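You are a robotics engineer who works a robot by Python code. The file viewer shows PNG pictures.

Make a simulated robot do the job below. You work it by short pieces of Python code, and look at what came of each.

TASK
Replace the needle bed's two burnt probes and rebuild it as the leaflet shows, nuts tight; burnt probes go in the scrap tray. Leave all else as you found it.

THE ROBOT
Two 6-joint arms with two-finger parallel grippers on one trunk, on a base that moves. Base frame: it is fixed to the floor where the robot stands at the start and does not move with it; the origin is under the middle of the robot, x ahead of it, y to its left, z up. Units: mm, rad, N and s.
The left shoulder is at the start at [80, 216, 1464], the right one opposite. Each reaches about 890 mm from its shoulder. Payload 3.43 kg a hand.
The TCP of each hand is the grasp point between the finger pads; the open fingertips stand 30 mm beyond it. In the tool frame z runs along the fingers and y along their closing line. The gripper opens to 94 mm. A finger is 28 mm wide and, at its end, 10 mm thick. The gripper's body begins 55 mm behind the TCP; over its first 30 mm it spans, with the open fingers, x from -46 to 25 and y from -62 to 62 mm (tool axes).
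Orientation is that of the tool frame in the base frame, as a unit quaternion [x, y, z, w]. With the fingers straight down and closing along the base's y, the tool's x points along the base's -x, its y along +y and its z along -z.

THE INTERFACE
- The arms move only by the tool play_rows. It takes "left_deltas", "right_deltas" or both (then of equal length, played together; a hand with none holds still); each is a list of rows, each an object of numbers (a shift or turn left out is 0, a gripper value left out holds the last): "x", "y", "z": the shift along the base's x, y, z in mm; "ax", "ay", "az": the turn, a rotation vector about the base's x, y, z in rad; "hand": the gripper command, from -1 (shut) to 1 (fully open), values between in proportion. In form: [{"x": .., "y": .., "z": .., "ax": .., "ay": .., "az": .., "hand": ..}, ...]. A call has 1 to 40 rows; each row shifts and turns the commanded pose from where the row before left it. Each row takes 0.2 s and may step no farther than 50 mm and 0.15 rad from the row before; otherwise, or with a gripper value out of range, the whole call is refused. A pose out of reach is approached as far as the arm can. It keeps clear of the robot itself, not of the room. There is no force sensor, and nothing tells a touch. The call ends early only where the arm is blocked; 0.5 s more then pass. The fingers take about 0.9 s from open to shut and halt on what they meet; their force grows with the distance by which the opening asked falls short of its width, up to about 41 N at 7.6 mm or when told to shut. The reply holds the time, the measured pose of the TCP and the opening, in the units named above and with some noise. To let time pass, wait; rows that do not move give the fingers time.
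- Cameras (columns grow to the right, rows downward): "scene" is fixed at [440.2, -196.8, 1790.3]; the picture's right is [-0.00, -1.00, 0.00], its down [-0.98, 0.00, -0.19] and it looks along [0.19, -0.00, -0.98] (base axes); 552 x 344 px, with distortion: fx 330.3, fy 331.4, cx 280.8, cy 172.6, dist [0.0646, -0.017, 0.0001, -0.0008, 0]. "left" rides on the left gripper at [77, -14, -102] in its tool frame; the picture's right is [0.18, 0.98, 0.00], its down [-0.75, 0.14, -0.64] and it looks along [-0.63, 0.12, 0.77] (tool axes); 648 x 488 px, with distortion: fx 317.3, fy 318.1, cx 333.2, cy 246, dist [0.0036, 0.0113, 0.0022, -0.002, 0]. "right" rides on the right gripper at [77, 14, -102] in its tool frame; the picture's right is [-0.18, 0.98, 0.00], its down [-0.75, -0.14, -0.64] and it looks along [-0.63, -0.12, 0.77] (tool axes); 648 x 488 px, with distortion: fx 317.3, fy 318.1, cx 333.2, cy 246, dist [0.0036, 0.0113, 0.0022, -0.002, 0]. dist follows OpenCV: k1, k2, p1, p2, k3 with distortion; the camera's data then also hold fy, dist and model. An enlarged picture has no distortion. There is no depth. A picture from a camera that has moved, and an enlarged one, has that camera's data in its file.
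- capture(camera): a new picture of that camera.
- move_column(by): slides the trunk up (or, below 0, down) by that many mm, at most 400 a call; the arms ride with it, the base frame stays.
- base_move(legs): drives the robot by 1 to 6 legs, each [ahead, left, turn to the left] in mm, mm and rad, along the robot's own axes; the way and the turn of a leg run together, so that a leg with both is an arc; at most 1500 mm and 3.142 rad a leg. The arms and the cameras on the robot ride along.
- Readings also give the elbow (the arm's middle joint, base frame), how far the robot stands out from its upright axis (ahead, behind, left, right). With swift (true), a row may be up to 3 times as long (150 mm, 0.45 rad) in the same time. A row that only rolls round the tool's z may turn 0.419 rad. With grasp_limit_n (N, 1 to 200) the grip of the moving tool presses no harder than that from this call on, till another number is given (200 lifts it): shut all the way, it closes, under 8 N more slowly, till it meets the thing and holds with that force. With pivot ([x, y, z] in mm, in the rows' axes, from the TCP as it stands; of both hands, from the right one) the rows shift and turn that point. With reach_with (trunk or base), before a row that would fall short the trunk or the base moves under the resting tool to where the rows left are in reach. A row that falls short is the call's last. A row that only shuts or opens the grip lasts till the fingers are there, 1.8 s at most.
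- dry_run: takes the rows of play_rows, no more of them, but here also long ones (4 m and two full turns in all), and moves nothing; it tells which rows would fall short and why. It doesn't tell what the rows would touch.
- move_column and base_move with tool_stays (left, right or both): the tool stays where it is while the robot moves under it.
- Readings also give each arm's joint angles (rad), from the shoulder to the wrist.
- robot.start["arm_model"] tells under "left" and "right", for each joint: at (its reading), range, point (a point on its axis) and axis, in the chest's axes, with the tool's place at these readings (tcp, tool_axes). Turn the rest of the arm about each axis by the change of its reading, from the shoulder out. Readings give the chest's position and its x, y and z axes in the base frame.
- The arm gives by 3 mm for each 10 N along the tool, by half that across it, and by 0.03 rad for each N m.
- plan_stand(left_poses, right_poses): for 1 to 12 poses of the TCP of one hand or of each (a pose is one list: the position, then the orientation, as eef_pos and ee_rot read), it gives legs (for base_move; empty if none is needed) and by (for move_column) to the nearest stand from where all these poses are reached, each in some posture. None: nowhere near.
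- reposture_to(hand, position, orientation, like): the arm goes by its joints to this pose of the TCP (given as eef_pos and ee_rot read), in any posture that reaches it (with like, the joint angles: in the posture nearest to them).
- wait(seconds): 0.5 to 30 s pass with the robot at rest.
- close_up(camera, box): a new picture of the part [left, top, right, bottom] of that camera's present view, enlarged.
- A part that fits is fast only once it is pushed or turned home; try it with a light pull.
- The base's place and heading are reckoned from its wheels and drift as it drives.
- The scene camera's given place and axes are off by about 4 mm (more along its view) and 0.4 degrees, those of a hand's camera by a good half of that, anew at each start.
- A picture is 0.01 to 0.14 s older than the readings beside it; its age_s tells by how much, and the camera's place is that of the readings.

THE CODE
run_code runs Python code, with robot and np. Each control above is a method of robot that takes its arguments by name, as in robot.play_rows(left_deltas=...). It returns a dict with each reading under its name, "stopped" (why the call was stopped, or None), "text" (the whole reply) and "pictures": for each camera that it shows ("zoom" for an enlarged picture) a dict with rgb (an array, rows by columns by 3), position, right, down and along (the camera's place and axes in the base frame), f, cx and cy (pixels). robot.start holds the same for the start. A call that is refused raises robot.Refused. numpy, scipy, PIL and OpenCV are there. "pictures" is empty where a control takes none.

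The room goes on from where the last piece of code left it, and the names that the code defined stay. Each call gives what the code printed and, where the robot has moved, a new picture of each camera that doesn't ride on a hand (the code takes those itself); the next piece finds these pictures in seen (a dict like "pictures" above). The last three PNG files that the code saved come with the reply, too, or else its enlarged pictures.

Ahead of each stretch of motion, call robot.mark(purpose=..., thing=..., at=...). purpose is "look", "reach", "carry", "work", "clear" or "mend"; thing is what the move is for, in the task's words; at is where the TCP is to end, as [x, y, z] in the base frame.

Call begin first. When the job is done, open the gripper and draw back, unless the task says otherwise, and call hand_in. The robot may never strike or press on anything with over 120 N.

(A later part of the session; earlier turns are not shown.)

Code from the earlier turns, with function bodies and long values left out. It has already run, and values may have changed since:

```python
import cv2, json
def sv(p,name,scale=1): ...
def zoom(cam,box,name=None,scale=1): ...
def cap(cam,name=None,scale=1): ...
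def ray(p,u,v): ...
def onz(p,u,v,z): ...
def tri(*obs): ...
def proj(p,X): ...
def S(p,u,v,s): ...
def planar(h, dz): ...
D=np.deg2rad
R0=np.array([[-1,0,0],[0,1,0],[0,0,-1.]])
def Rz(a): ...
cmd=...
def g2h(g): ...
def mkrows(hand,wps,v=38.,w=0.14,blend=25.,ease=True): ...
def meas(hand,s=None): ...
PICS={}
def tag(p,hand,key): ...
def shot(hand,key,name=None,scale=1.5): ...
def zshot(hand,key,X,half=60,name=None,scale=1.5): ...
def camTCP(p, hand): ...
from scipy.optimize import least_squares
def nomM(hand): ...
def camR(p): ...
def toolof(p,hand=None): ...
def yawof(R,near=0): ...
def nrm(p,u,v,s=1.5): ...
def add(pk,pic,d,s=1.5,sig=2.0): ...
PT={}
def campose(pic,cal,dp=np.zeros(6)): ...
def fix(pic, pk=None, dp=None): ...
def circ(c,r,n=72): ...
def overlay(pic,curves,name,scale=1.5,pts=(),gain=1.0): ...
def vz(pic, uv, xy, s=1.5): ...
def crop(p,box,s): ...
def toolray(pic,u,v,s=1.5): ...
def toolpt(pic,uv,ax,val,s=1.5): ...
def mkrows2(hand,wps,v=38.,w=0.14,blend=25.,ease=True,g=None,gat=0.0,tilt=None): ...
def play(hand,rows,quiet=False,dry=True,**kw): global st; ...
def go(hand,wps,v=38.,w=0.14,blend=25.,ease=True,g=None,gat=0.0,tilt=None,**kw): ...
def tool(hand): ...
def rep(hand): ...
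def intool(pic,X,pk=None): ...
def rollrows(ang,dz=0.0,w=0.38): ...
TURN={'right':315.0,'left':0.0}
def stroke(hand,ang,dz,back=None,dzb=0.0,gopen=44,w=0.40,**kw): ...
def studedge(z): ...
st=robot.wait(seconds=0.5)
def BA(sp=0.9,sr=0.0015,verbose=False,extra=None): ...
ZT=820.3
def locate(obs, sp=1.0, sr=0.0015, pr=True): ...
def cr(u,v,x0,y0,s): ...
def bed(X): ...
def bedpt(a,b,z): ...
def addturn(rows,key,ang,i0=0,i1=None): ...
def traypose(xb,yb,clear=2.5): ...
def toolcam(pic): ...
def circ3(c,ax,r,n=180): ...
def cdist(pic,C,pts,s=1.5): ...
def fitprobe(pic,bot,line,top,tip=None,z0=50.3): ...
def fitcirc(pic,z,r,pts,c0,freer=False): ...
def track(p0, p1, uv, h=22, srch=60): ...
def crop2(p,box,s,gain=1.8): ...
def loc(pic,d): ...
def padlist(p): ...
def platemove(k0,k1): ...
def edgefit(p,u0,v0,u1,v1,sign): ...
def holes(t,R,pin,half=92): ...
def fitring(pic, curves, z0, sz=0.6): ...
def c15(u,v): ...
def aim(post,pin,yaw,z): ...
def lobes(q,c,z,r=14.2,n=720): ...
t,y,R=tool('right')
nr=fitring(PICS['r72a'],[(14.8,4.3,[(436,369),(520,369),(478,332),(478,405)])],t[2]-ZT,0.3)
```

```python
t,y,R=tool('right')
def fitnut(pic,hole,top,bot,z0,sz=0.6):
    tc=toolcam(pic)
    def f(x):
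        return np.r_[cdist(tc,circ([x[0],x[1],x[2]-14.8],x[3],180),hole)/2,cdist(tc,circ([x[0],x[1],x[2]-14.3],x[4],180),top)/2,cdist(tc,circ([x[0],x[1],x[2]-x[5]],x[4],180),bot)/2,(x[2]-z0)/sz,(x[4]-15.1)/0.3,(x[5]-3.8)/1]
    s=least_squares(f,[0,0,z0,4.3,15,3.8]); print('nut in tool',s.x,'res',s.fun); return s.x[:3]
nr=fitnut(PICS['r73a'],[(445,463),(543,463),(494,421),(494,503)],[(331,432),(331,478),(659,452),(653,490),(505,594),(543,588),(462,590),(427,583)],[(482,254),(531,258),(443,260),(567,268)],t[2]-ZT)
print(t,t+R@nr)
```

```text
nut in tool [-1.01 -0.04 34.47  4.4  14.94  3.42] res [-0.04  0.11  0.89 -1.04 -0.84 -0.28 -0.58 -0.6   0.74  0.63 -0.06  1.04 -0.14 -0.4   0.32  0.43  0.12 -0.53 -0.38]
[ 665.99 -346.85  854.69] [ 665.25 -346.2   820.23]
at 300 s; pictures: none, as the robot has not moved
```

```python
play('right',[dict(x=-0.55,y=0.55,z=-0.6,hand=-1),dict(hand=-1),dict(hand=-1)])
zshot('right','r74a',[330,190],70,'a.png')
p=shot('right','r74','b.png')
```

```text
right t=300.5 cmd [ 665.75 -346.15  853.  ] yaw 135.20 | cam-cmd [-0.68  0.91  2.07] dyaw -0.42 tilt [-0.68 -0.89] | eef-cmd [-0.05 -0.85  2.4 ] -0.23 gap 28.7 q [0.319, 0.182, 0.0, 1.337, -0.002, -1.518, -2.674] chest 1463.7
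at 301 s; pictures: scene, a.png, b.png
```

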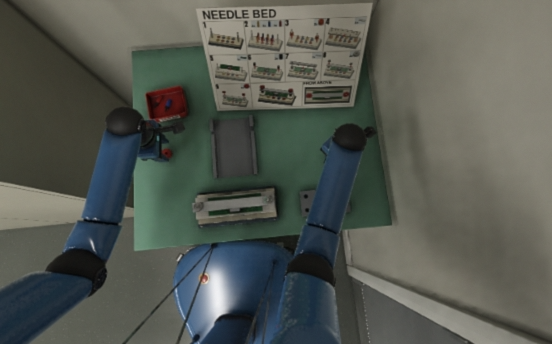

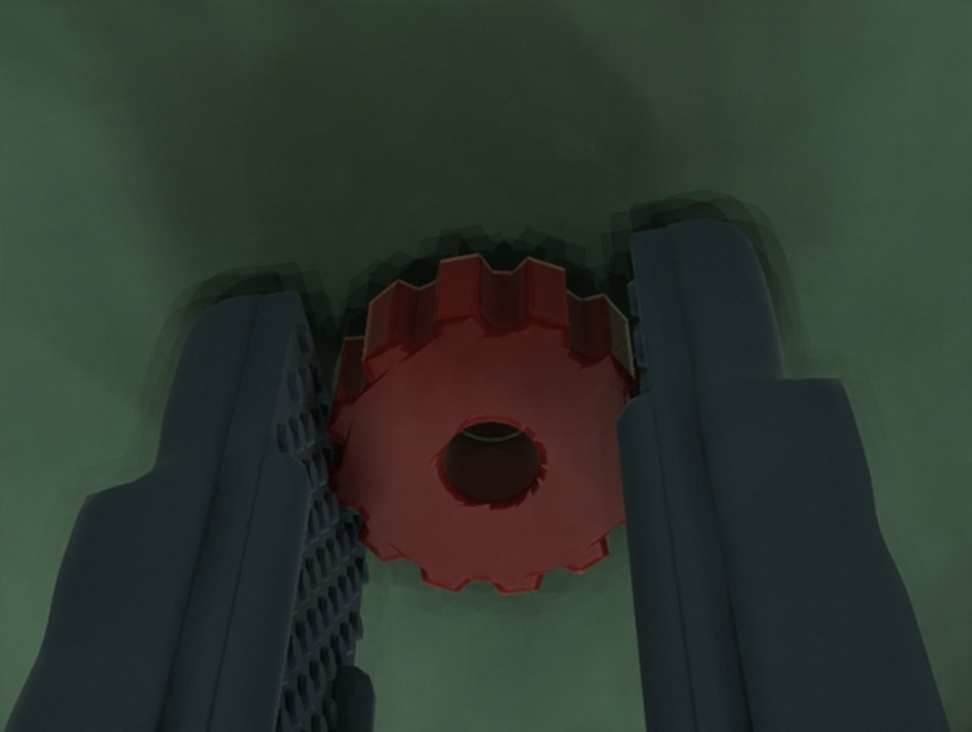

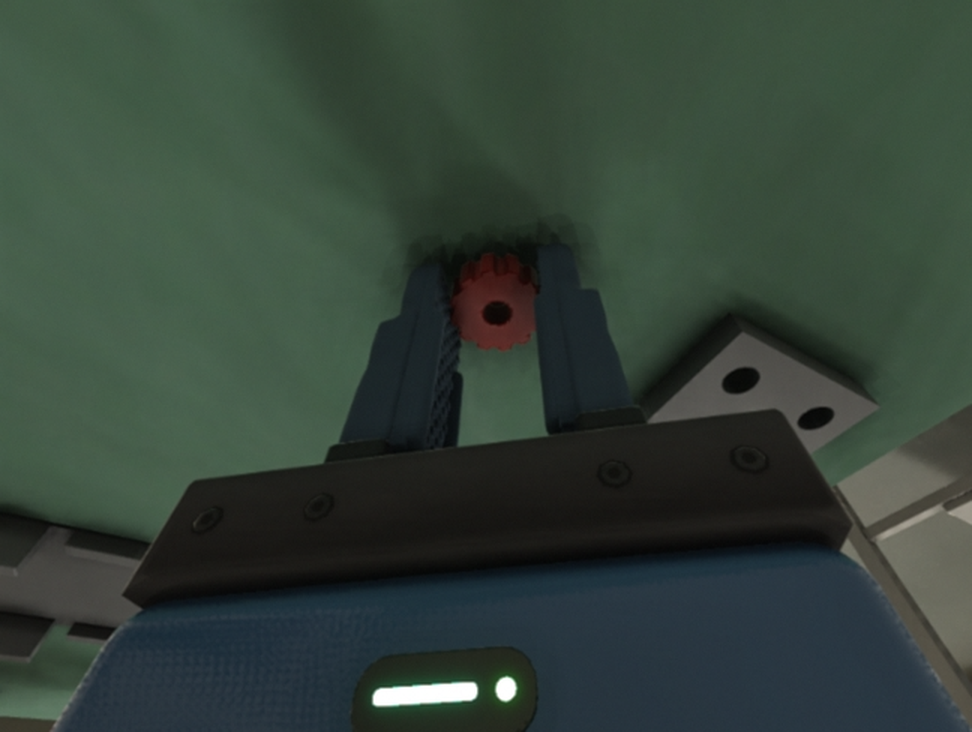

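```python
nr=fitnut(PICS['r74a'],[(442,463),(540,463),(491,422),(491,503)],[(329,432),(502,594),(540,588),(459,590),(424,583),(583,572),(383,558)],[(479,254),(528,258),(440,260),(564,268)],34.6,0.4)
tg=aim(PT['postR'],nr,D(164.8),975.3); print(tg)
robot.mark(purpose='carry',thing='right nut',at=[tg[0],tg[1],958])
c=tg-[0.3,0.3,0.8]
go('right',[dict(p=[665.75,-346.15,895]),dict(p=[585,-220,984],yaw=D(154),b=35),dict(p=[c[0]+2,c[1]-3,984],yaw=D(164.5),b=10),dict(p=c,yaw=D(165))])
p=shot('right','r75','a.png')
zshot('right','r75a',[330,190],70,'b.png')
```

```text
nut in tool [-1.07 -0.21 34.61  4.38 15.04  3.61] res [ 0.73 -0.42  0.46 -0.88 -1.19  0.39  0.14 -0.25  0.97  0.4  -0.34 -0.06 -0.5   0.51  0.16  0.03 -0.19 -0.19]
[ 544.33 -156.05  975.3 ]
right t=302.8 cmd [ 544.03 -156.35  974.5 ] yaw 165.00 | cam-cmd [ 0.89 -2.16  2.17] dyaw -0.00 tilt [ 1.86 -2.92] | eef-cmd [ 0.97 -1.25  2.8 ] -0.06 gap 28.7 q [-0.206, -0.178, 0.0, 2.126, -0.003, -1.946, -2.674] chest 1463.7
at 303 s; pictures: scene, a.png, b.png
```

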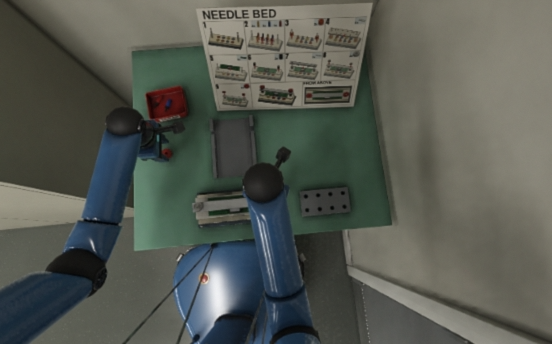

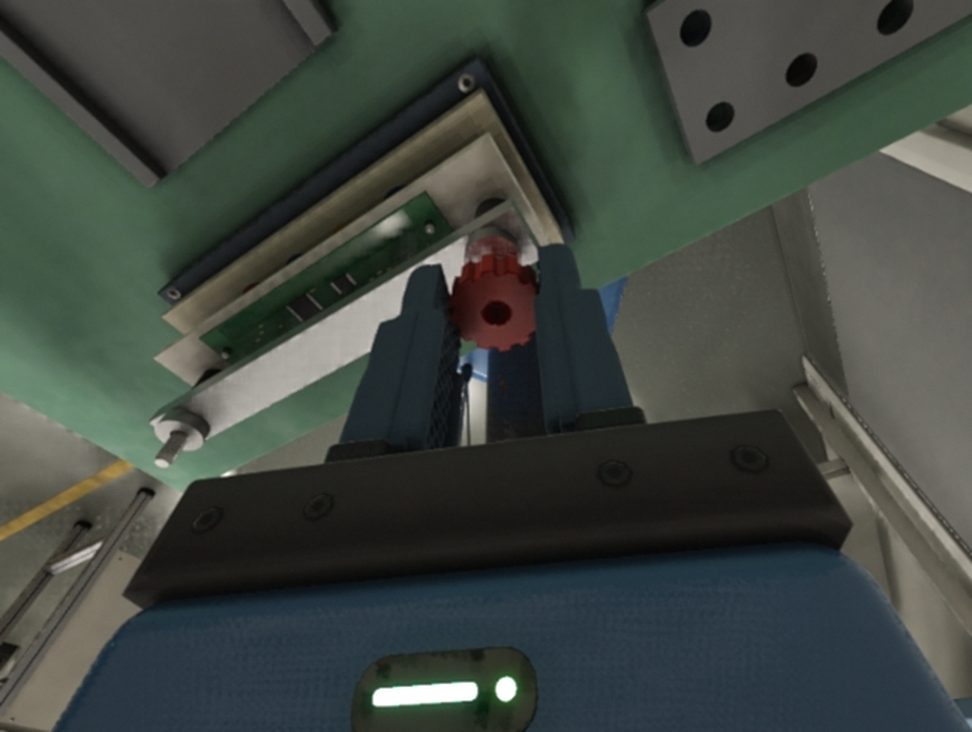

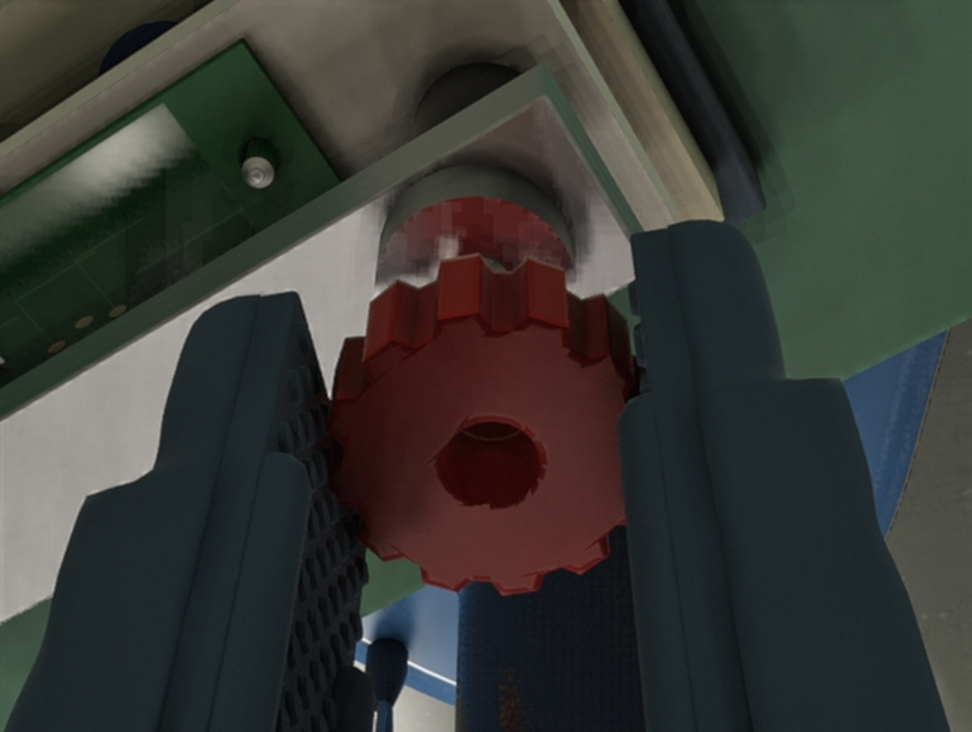

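```python
zshot('right','r75b',[330,85],60,'a.png'); zshot('right','r75c',[125,250],70,'b.png'); zshot('right','r75d',[490,60],60,'c.png')
```

```text
at 303 s; pictures: a.png, b.png, c.png
```

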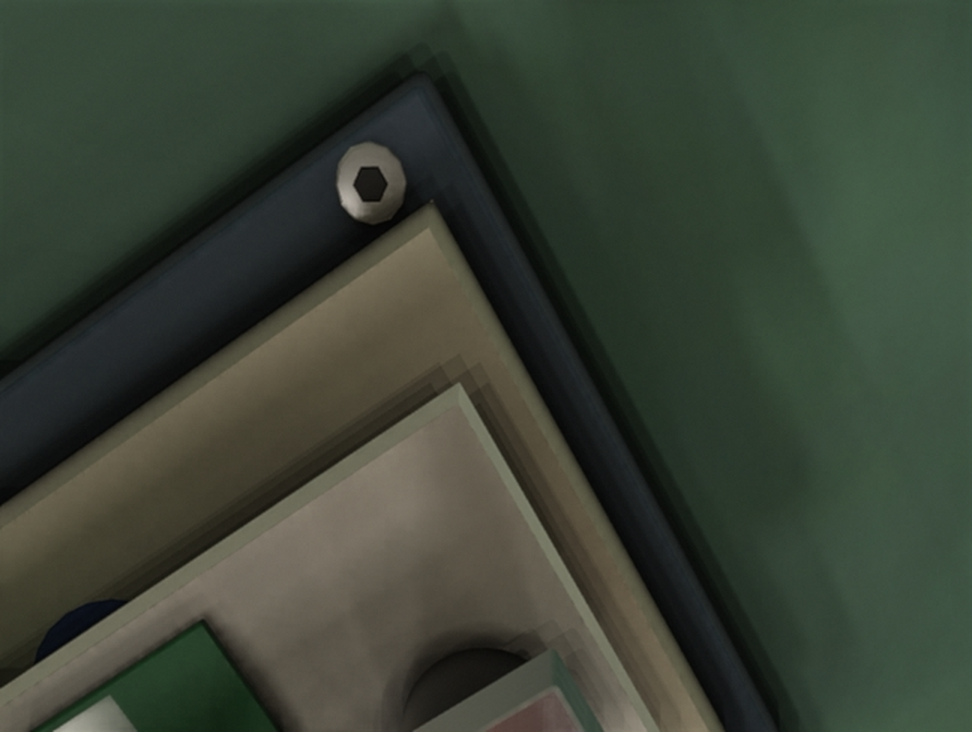

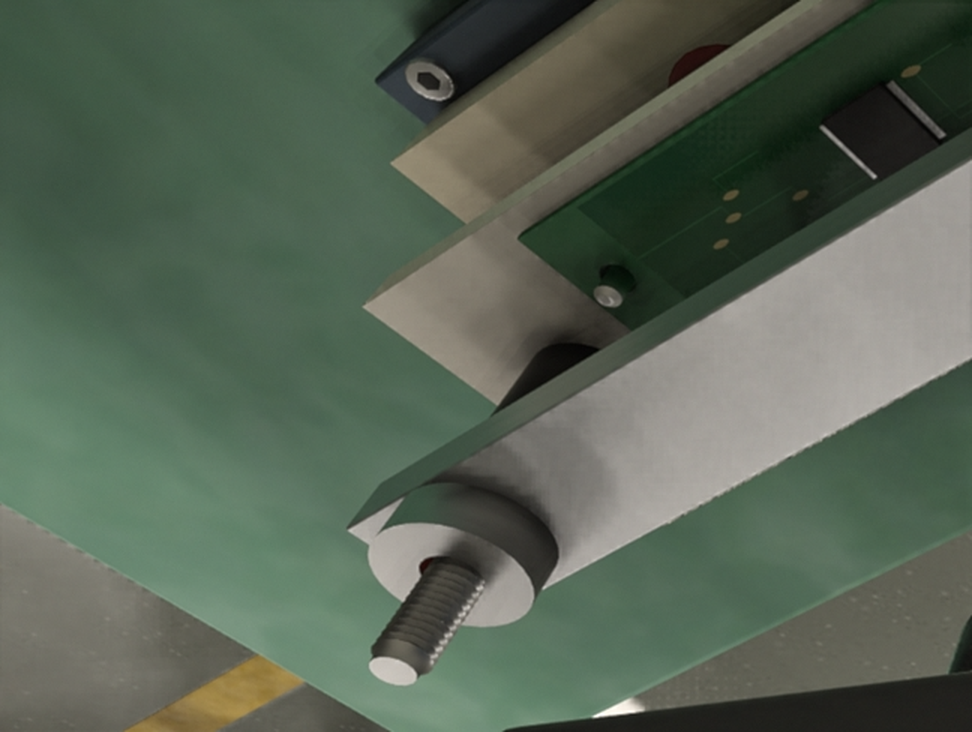

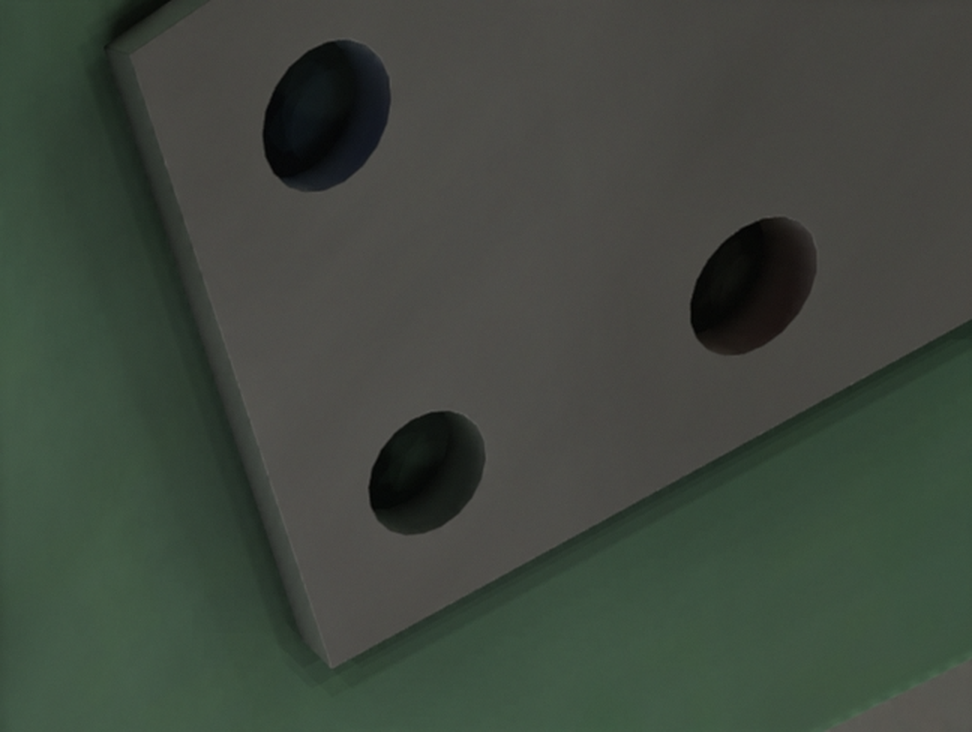

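```python
x,t,R=locate([(PICS['r75b'],{'scrBR':(370,184),'blkBR':(428,227)}),(PICS['r75c'],{'scrBL':(429,80),'blkBL':(391,162),'postL':(393,670)}),(PICS['r75d'],{'kBL':(130,54),'kFL':(331,667),'Hf1':(427,473)})])
print('nut - post',t+R@nr-PT['postR'])
q=fix(PICS['r75a'],dp=x); P0=PT['postR']
c,res=fitcirc(q,919.4,11,[(479,196),(420,213),(540,220),(380,262)],P0[:2]); print('washer',c,res)
print('bar',onz(q,*c15(546,95),911.3),PT['barBR'])
overlay(q,[circ([P0[0],P0[1],z],11) for z in (911.3,919.4)]+[circ(P0,2.9),circ(t+R@nr,4.3),circ(t+R@(nr-[0,0,14.8]),4.3)],'a.png',gain=1.5)
```

```text
locate res [-0.4  -0.06  0.61 -0.44 -0.34 -0.22 -0.4   0.18  0.07 -0.31  0.58 -0.11  0.05  0.51 -0.55  0.52] TCP [ 545.32 -158.38  977.27] -cmd [ 1.28 -2.03  2.77] yaw 164.87 tilt [ 1.88 -2.76]
nut - post [ 1.05 -2.42  6.14]
washer [ 542.64 -155.07   11.  ] [ 1.51 -0.38 -1.25 -0.54 -0.06]
bar [ 556.33 -169.83  911.3 ] [ 556.51 -170.1   911.22]
at 303 s; pictures: a.png
```

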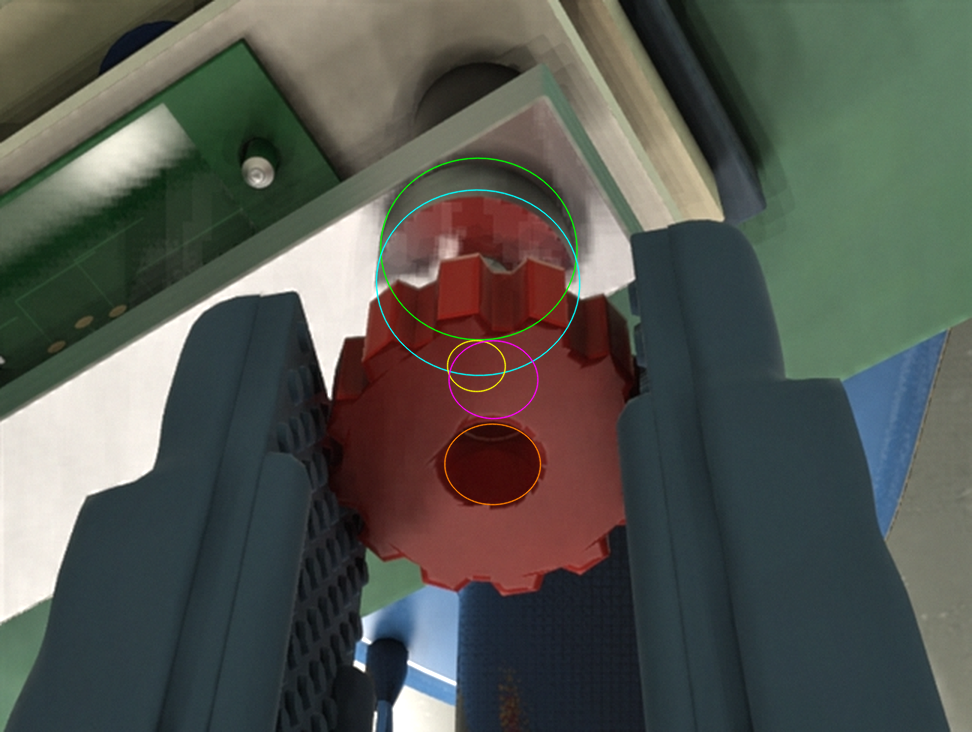

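```python
go('right',[dict(dp=[-0.9,2.0,-3.5])],v=3)
def relocate(hand,specs,tagn):
    # specs: list of (oldkey,[u,v],half,{name:uv}); tracks the marks into new enlarged pictures
    obs=[]; new=[]
    for i,(k,uv,half,d) in enumerate(specs):
        nk=tagn+'abcdef'[i]; p=zshot(hand,nk,uv,half); dd={}
        for n,c in d.items():
            c2,mx=track(PICS[k],p,c,18,70)
            if mx>0.85: dd[n]=c2
            else: print('lost',n,mx)
        obs.append((p,dd)); new.append((nk,uv,half,dd))
    return locate(obs),new
SP=[('r75b',[330,85],60,{'scrBR':(370,184),'blkBR':(428,227)}),('r75c',[125,250],70,{'scrBL':(429,80),'blkBL':(391,162),'postL':(393,670)}),('r75d',[490,60],60,{'kBL':(130,54),'kFL':(331,667),'Hf1':(427,473)})]
(x,t,R),SP2=relocate('right',SP,'r76')
print('nut - post',t+R@nr-PT['postR'])
zshot('right','r76n',[330,190],70,'a.png')
```

```text
right t=303.7 cmd [ 543.13 -154.35  971.  ] yaw 165.00 | cam-cmd [ 0.01 -0.71  1.04] dyaw -0.13 tilt [ 0.36 -3.95] | eef-cmd [-0.13  0.45  2.2 ] -0.06 gap 28.7 q [-0.22, -0.185, 0.0, 2.115, -0.003, -1.93, -2.66] chest 1463.7
lost kBL 0.7329336404800415
locate res [-0.87  0.04  0.56 -0.66 -0.27  0.01 -0.11  0.44  0.52 -0.02  0.06  0.26 -0.07  0.19] TCP [ 543.32 -154.6   972.32] -cmd [ 0.18 -0.24  1.32] yaw 164.9 tilt [ 0.74 -3.34]
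nut - post [-0.99  1.34  1.19]
at 304 s; pictures: scene, a.png
```

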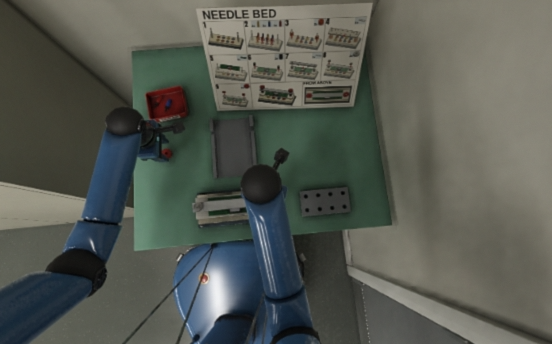

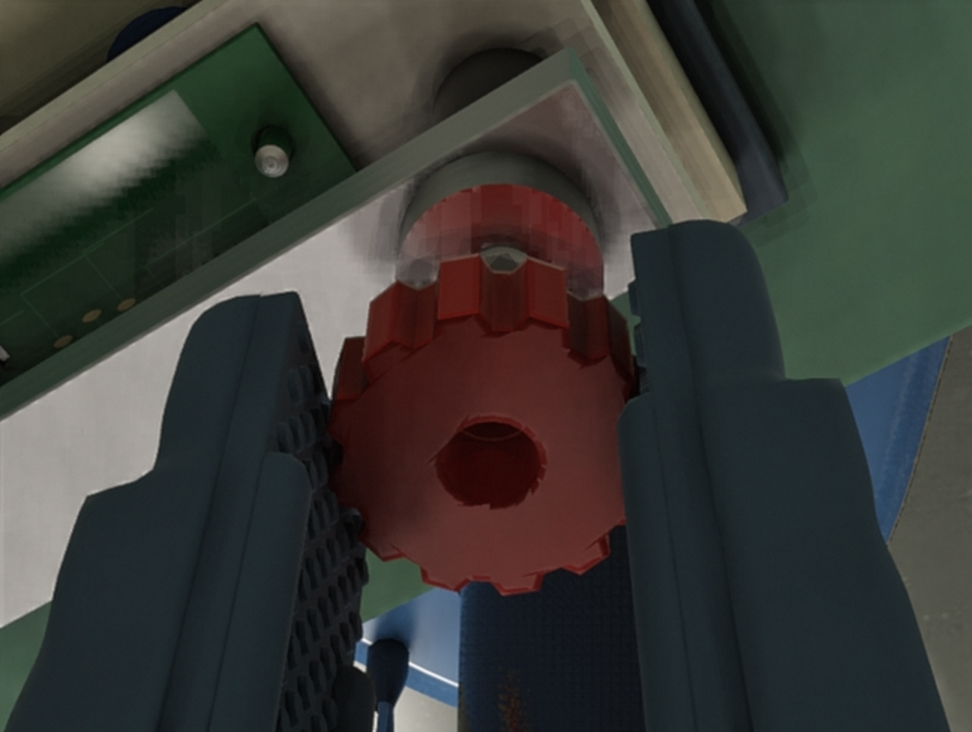

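```python
go('right',[dict(dp=[0.7,-1.0,0])],v=3)
(x,t,R),SP3=relocate('right',SP2,'r77')
print('nut - post',t+R@nr-PT['postR'])
```

```text
right t=304.1 cmd [ 543.83 -155.35  971.  ] yaw 165.00 | cam-cmd [-0.5  -0.1   1.96] dyaw 0.04 tilt [ 1.17 -1.81] | eef-cmd [ 0.07 -1.55  1.2 ] -0.06 gap 28.7 q [-0.216, -0.185, 0.0, 2.115, -0.003, -1.93, -2.663] chest 1463.7
locate res [-0.5   0.17  0.64 -0.41 -0.38 -0.52 -0.26  0.    0.28 -0.52  0.17  0.56 -0.1   0.39] TCP [ 543.47 -155.69  972.05] -cmd [-0.36 -0.33  1.05] yaw 164.92 tilt [ 1.09 -2.45]
nut - post [-0.82  0.28  0.92]
at 304 s; pictures: scene, 1044_zoom.png, 1046_zoom.png, 1048_zoom.png
```

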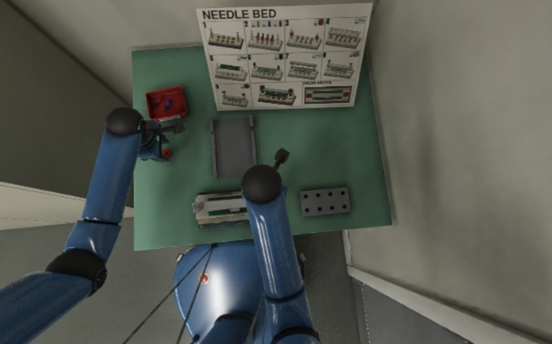

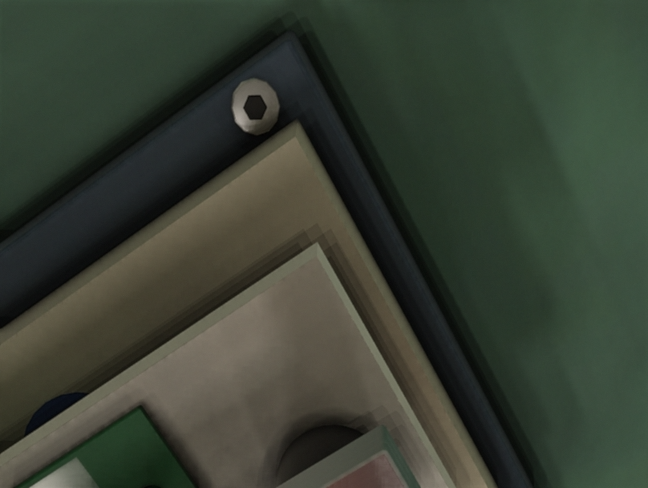

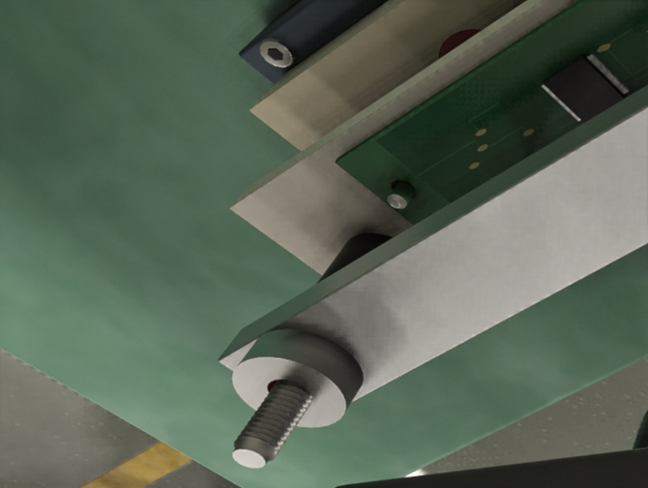

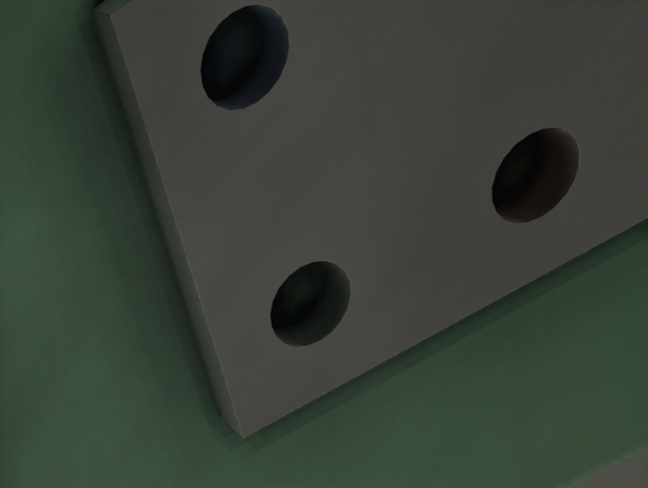

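```python
go('right',[dict(dp=[0.4,-0.1,-1.5],b=0.5,v=2),dict(dp=[0,0,-12.3])],v=3.5)
(x,t,R),SP4=relocate('right',SP3,'r78')
print('nut - post',t+R@nr-PT['postR'])
zshot('right','r78n',[330,190],70,'a.png')
```

```text
right t=305.6 cmd [ 544.23 -155.45  957.2 ] yaw 165.00 | cam-cmd [0.22 0.84 2.43] dyaw -0.08 tilt [-2.23 -3.9 ] | eef-cmd [-0.23 -0.85  1.3 ] 0.05 gap 28.7 q [-0.216, -0.188, 0.0, 2.075, -0.003, -1.89, -2.663] chest 1463.0
lost postL 0.6894873380661011
locate res [-0.35 -0.35  0.57  0.71 -0.02 -0.55  0.   -0.01 -0.24 -0.29  0.3   0.16] TCP [ 543.9  -155.87  959.14] -cmd [-0.33 -0.41  1.94] yaw 164.88 tilt [-2.22 -4.64]
nut - post [ -0.51   0.03 -11.99]
at 306 s; pictures: scene, a.png
```

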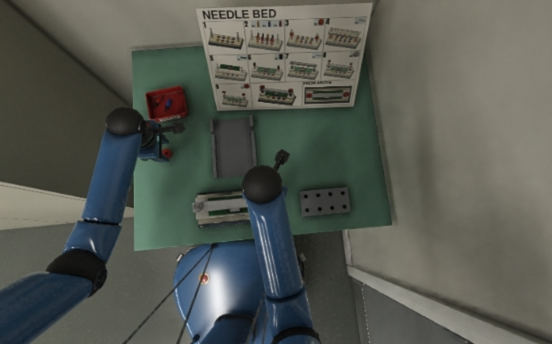

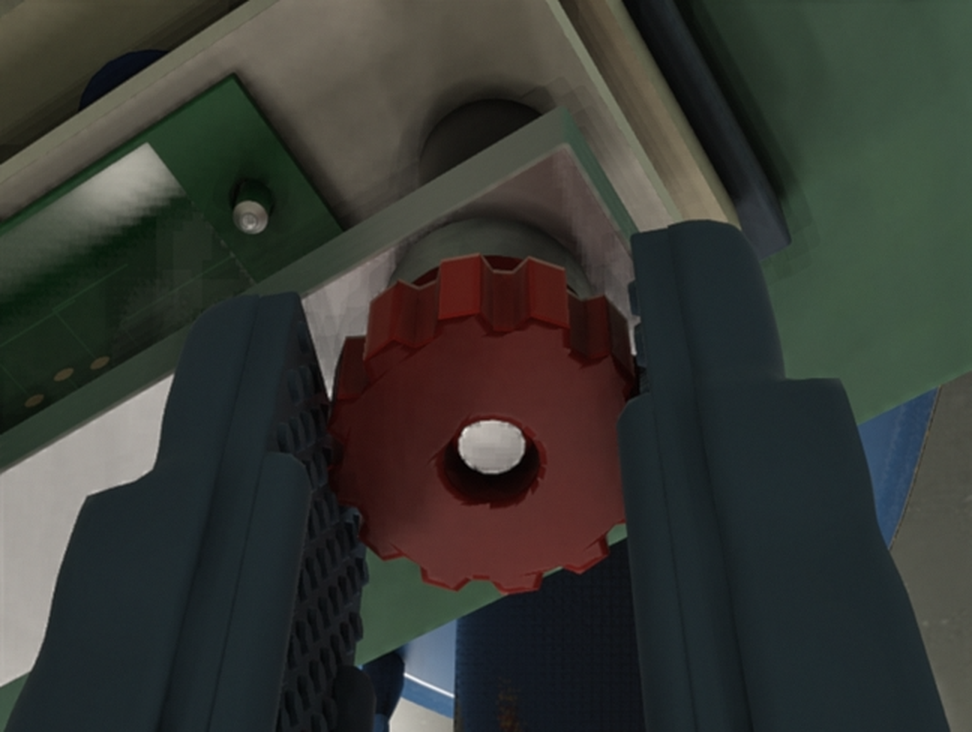

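```python
def orbitrows(hand,ang,dz,pin,w=0.38):
    rows=rollrows(ang,dz,w); y=cmd[hand]['yaw']
    for r in rows:
        a=(Rz(y)@R0@pin)[:2]; y+=r['az']; b=(Rz(y)@R0@pin)[:2]
        r['x']=float(a[0]-b[0]); r['y']=float(a[1]-b[1])
    return rows
rows=orbitrows('right',D(-314),-2.0,nr,0.38)
print(len(rows),rows[:3])
try: print(robot.dry_run(right_deltas=rows)['text'])
except Exception as e: print('refused',e)
```

```text
16 [{'az': -0.19961480915193427, 'z': -0.07284768211920531, 'x': -0.11454059278913542, 'y': -0.184003555784507}, {'az': -0.3629360166398805, 'z': -0.13245033112582782, 'x': -0.29181607075405047, 'y': -0.26258831320752385}, {'az': -0.3629360166398805, 'z': -0.13245033112582782, 'x': -0.3660309760240218, 'y': -0.14188222571699383}]
every row is in reach
at 306 s; pictures: scene
```

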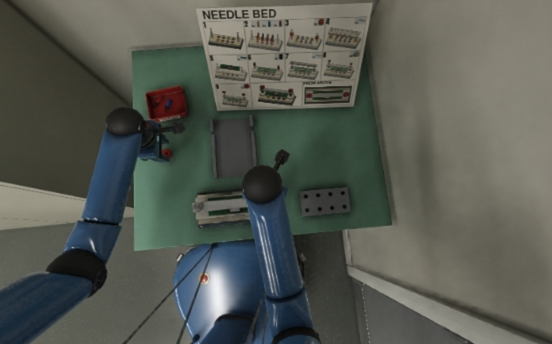

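```python
robot.mark(purpose='work',thing='right nut',at=[543.4,-155.6,954])
try:
    play('right',rows)
except robot.Refused as e:
    print('refused',e); play('right',rollrows(D(-314),-2.0,0.38))
TURN['right']=-314
zshot('right','r79n',[330,190],70,'a.png'); p=shot('right','r79','b.png')
```

```text
right t=309.4 cmd [ 544.28 -154.61  955.2 ] yaw -149.00 | cam-cmd [-0.94 -0.72  1.95] dyaw -0.58 tilt [ 1.06 -4.91] | eef-cmd [-0.58 -1.99  3.  ] -0.51 gap 28.7 q [-0.22, -0.19, 0.0, 2.073, -0.005, -1.883, 2.827] chest 1463.0
at 309 s; pictures: scene, a.png, b.png
```

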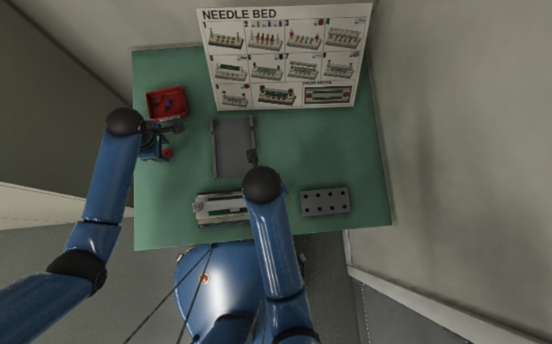

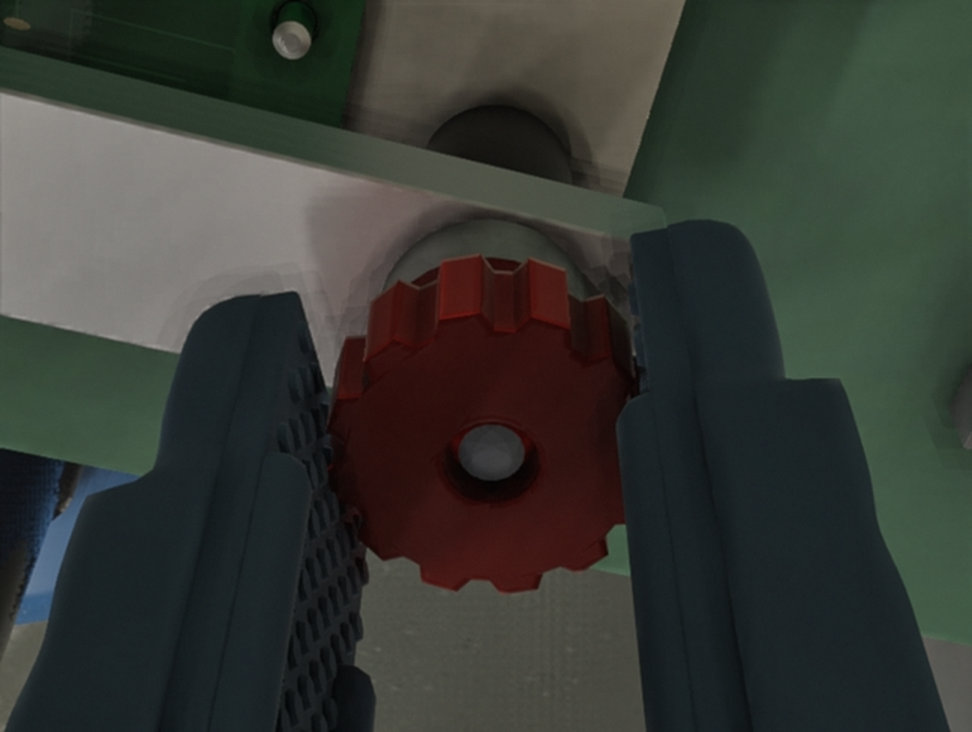

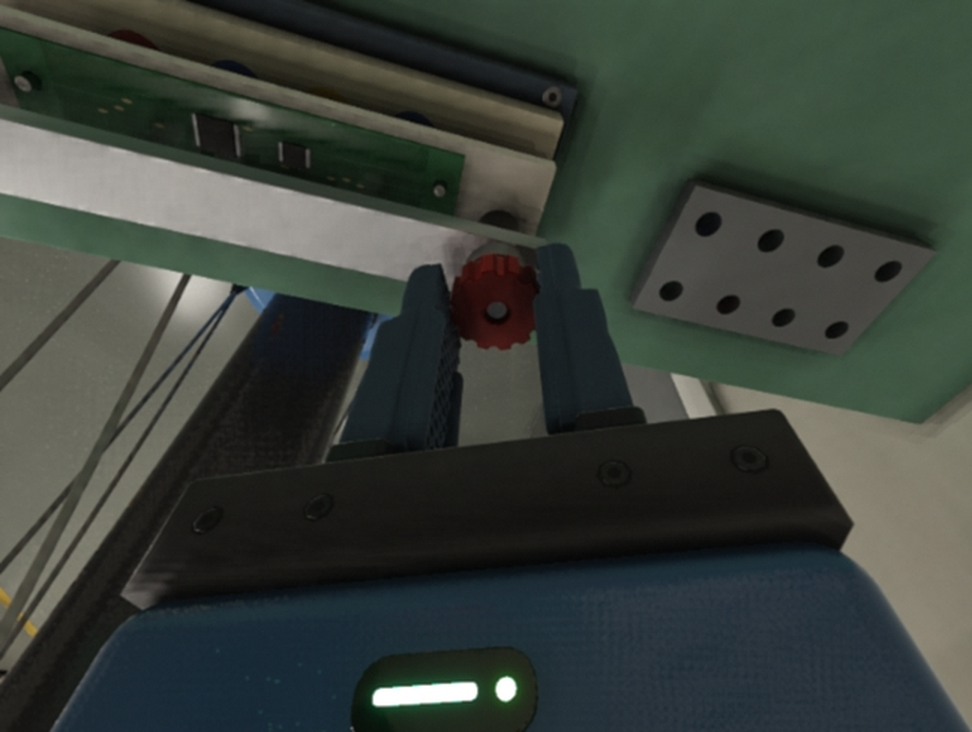

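```python
def stroke2(hand,ang,dz,back=None,shift=(0,0,0),gopen=44,w=0.40,**kw):
    back=ang if back is None else back
    rb=rollrows(-back,0,0.41)
    for r in rb:
        for k,s in zip('xyz',shift):
            if s: r[k]=float(s/len(rb))
    rows=[dict(hand=g2h(gopen))]+rb+[dict(hand=-1)]+rollrows(ang,dz,w)
    play(hand,rows,**kw); TURN[hand]+=np.rad2deg(ang)
print(toolpt(PICS['r78n'],(492,446),0,nr[0]),toolpt(PICS['r79n'],(491,451.5),0,nr[0]),'nut top',nr[2]-14.8)
stroke2('right',D(-314),-1.1,shift=(-0.6,-0.7,0.6))
zshot('right','r80n',[330,190],70,'a.png')
stroke2('right',D(-314),-1.1)
zshot('right','r81n',[330,190],70,'b.png')
```

```text
[-1.07 -0.24 22.89] [-1.07 -0.33 22.  ] nut top 19.812202326974155
right t=317.4 cmd [ 543.68 -155.31  954.7 ] yaw -149.00 | cam-cmd [-0.34  0.82  0.57] dyaw -0.10 tilt [-3.2  -1.44] | eef-cmd [ 0.92 -0.79  0.4 ] -0.04 gap 28.0 q [-0.215, -0.192, 0.0, 2.065, 0.0, -1.878, 2.817] chest 1462.9
right t=325.7 cmd [ 543.68 -155.31  953.6 ] yaw -149.00 | cam-cmd [ 0.26  0.89 -1.4 ] dyaw -0.32 tilt [-1.16 -0.61] | eef-cmd [ 0.22  0.21 -1.1 ] -0.26 gap 28.8 q [-0.218, -0.194, 0.0, 2.061, -0.002, -1.869, 2.822] chest 1463.7
at 326 s; pictures: scene, a.png, b.png
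```

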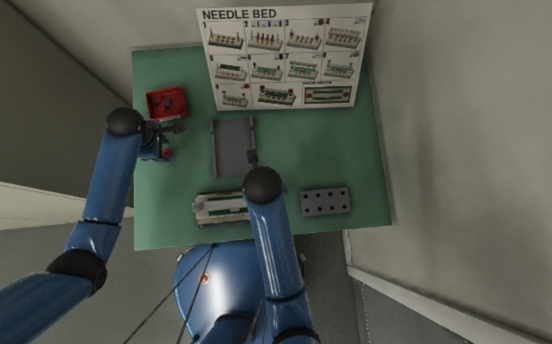

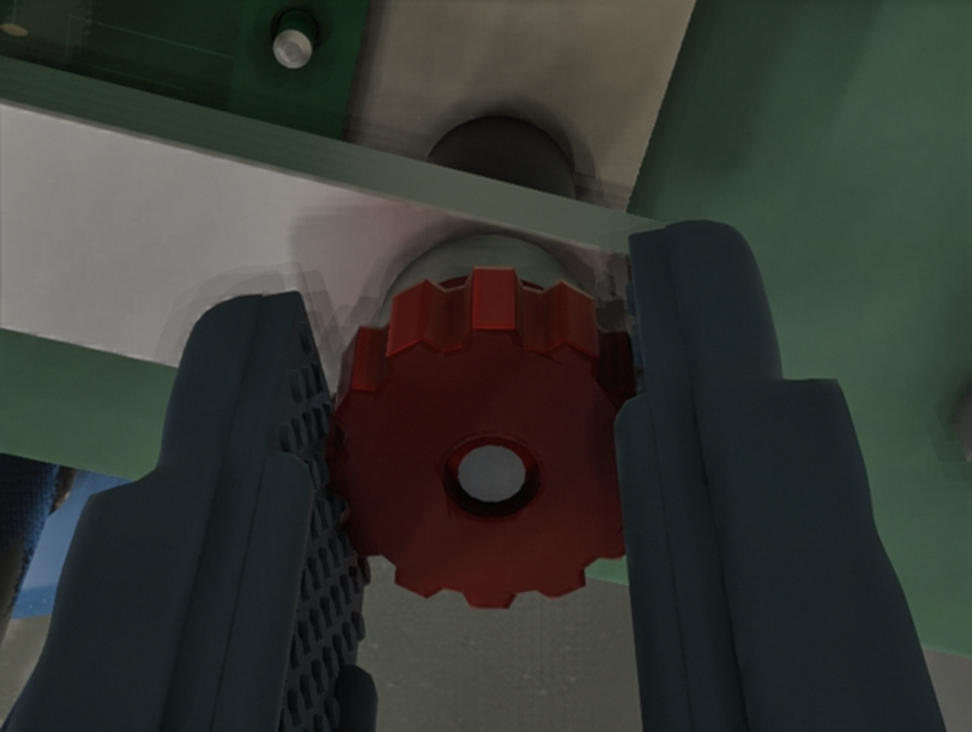

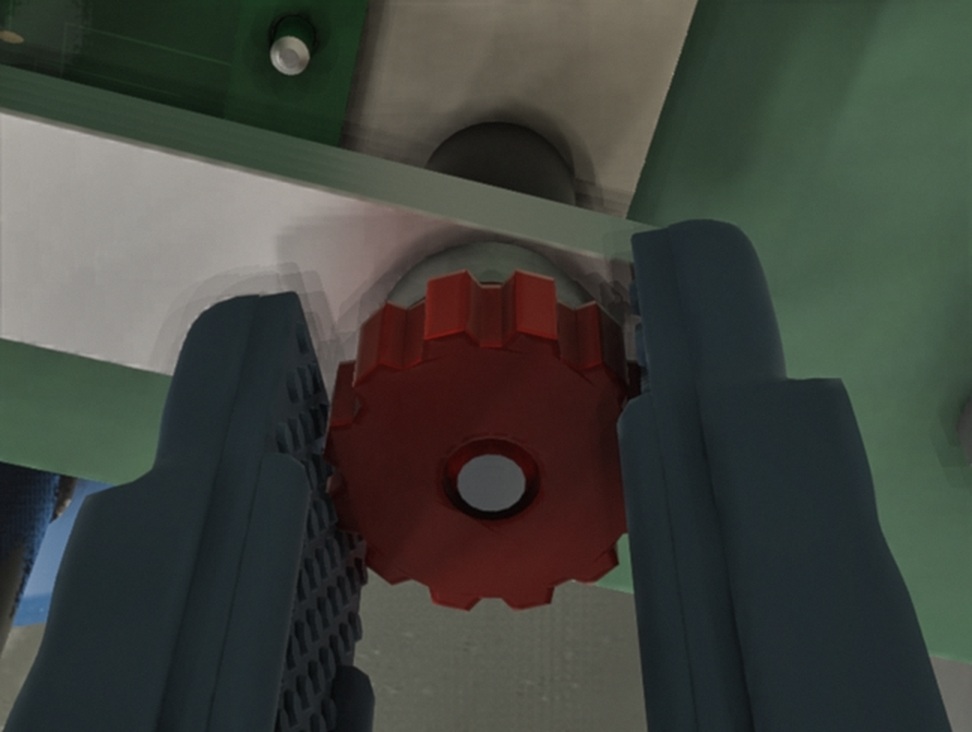

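```python
stroke2('right',D(-314),-1.1,shift=(0,0,1.0))
zshot('right','r82n',[330,190],70,'a.png'); print(TURN)
```

```text
right t=333.9 cmd [ 543.68 -155.31  953.5 ] yaw -149.00 | cam-cmd [0.91 0.22 0.99] dyaw -0.15 tilt [-0.54  1.89] | eef-cmd [ 1.12 -0.19  0.8 ] -0.15 gap 28.1 q [-0.215, -0.192, 0.0, 2.063, 0.002, -1.871, 2.817] chest 1463.1
{'right': np.float64(-1256.0), 'left': np.float64(1575.0)}
at 334 s; pictures: scene, a.png
```

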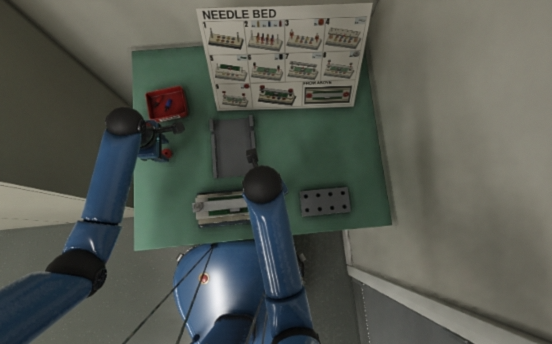

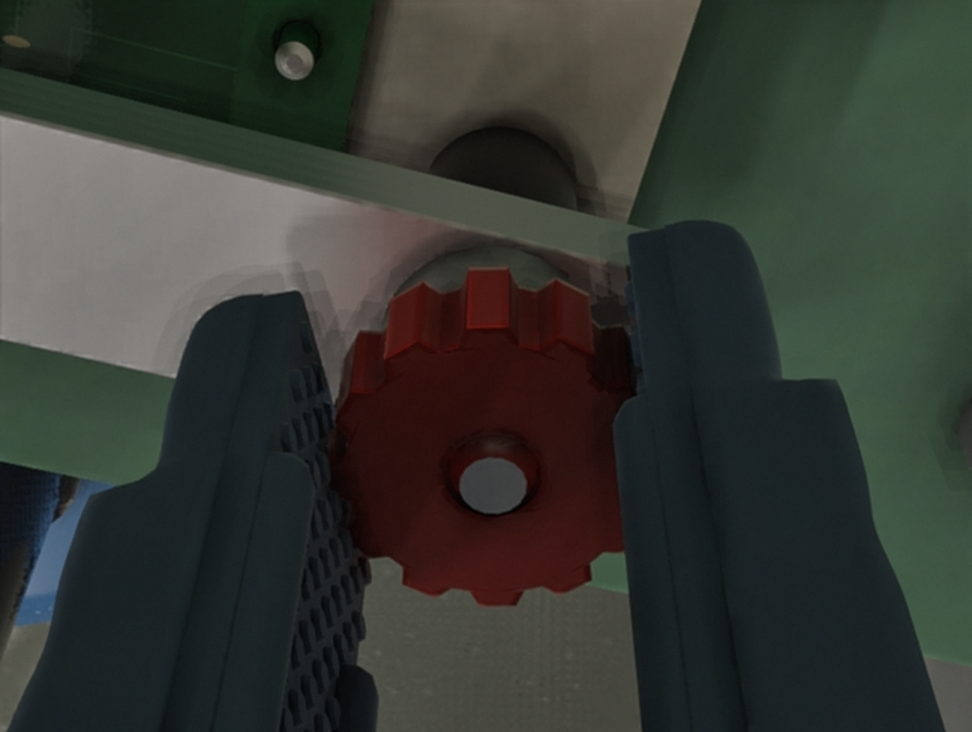

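```python
def phase(pic,ztop,xy=(-0.7,-0.2)):
    tc=toolcam(pic); im=pic['rgb'].astype(np.float32); red=(im[...,0]-im[...,1])/(im.sum(2)+30)
    a=np.deg2rad(np.linspace(180-45,180+45,181)); best=None
    for r in np.arange(12.0,16.6,0.25):
        X=np.stack([xy[0]+r*np.cos(a),xy[1]+r*np.sin(a),np.full(len(a),ztop)],1); uv=proj(tc,X).astype(np.float32)
        s=cv2.remap(red,uv[None,:,0],uv[None,:,1],cv2.INTER_LINEAR)[0]; s=s-s.mean()
        F=(s*np.exp(12j*a)).mean()
        if best is None or abs(F)>abs(best[0]): best=(F,r)
    return round(float(np.rad2deg(np.angle(best[0]))/12%30),1),round(float(abs(best[0])),3),best[1]
print([phase(PICS[k],18) for k in ('r78n','r79n','r80n','r81n','r82n')])
ZV={'right':[330,190],'left':[340,195]}
def tighten(hand,tagn,step=20,maxdeg=190,lagmax=1.2,slipmax=3.0):
    p=zshot(hand,tagn+'_0',ZV[hand],70); ph0=phase(p,18)[0]; done=0; i=0
    while done+step<=maxdeg:
        play(hand,rollrows(D(-step),-1.25*step/360,0.2),quiet=True); done+=step; TURN[hand]-=step; i+=1
        p=zshot(hand,tagn+'_%d'%i,ZV[hand],70,'a.png'); ph=phase(p,18)
        _,y,_=meas(hand); lag=np.rad2deg(y-cmd[hand]['yaw']); slip=(ph[0]-ph0+15)%30-15
        print(TURN[hand],'yaw',round(np.rad2deg(cmd[hand]['yaw']),1),'lag',round(lag,2),'slip',round(slip,1),ph,'gap',st[hand+'_finger_gap'],'q6',st[hand+'_joint angles'][6])
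        if lag>lagmax or abs(slip)>slipmax: break
stroke2('right',D(-110),-0.4,back=D(-314),shift=(0,0,0.5))
zshot('right','r83n',[330,190],70,'b.png'); print(phase(PICS['r83n'],18))
```

```text
[(29.1, 0.102, np.float64(13.5)), (29.6, 0.093, np.float64(13.25)), (11.7, 0.105, np.float64(14.75)), (26.6, 0.098, np.float64(15.0)), (8.8, 0.109, np.float64(14.5))]
right t=339.9 cmd [ 543.68 -155.31  953.6 ] yaw 55.00 | cam-cmd [-1.62 -1.41  1.05] dyaw 0.10 tilt [-7.36 -2.53] | eef-cmd [-2.08 -1.59  1.  ] 0.03 gap 28.5 q [-0.215, -0.194, 0.0, 2.065, -0.002, -1.878, -0.749] chest 1463.7
(22.3, 0.143, np.float64(14.0))
at 340 s; pictures: scene, b.png
```

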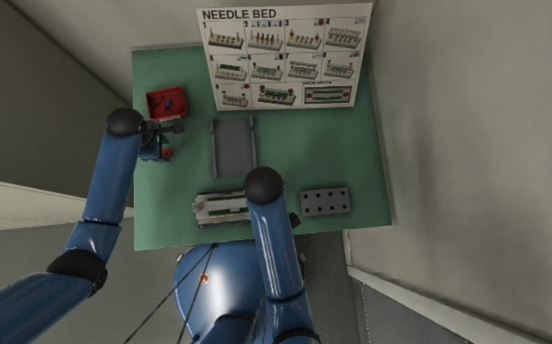

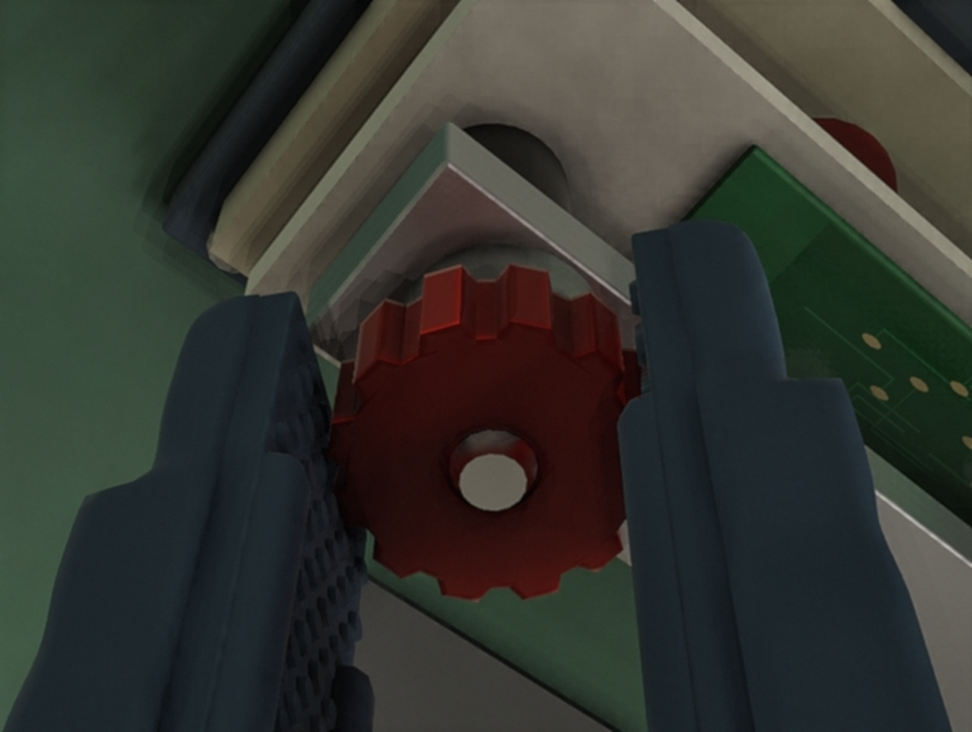

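```python
tighten('right','r84',step=25,maxdeg=200)
```

```text
-1391.0 yaw 30.0 lag 0.27 slip 0.1 (22.4, 0.111, np.float64(14.0)) gap 28.5 q6 -0.314
-1416.0 yaw 5.0 lag 0.39 slip 0.1 (22.4, 0.123, np.float64(14.0)) gap 28.5 q6 0.126
-1441.0 yaw -20.0 lag 0.08 slip 0.1 (22.4, 0.13, np.float64(14.0)) gap 28.5 q6 0.564
-1466.0 yaw -45.0 lag 0.95 slip -0.1 (22.2, 0.13, np.float64(13.75)) gap 28.5 q6 0.986
-1491.0 yaw -70.0 lag 0.62 slip 14.1 (6.4, 0.102, np.float64(13.5)) gap 28.0 q6 1.431
at 345 s; pictures: scene, a.png
```

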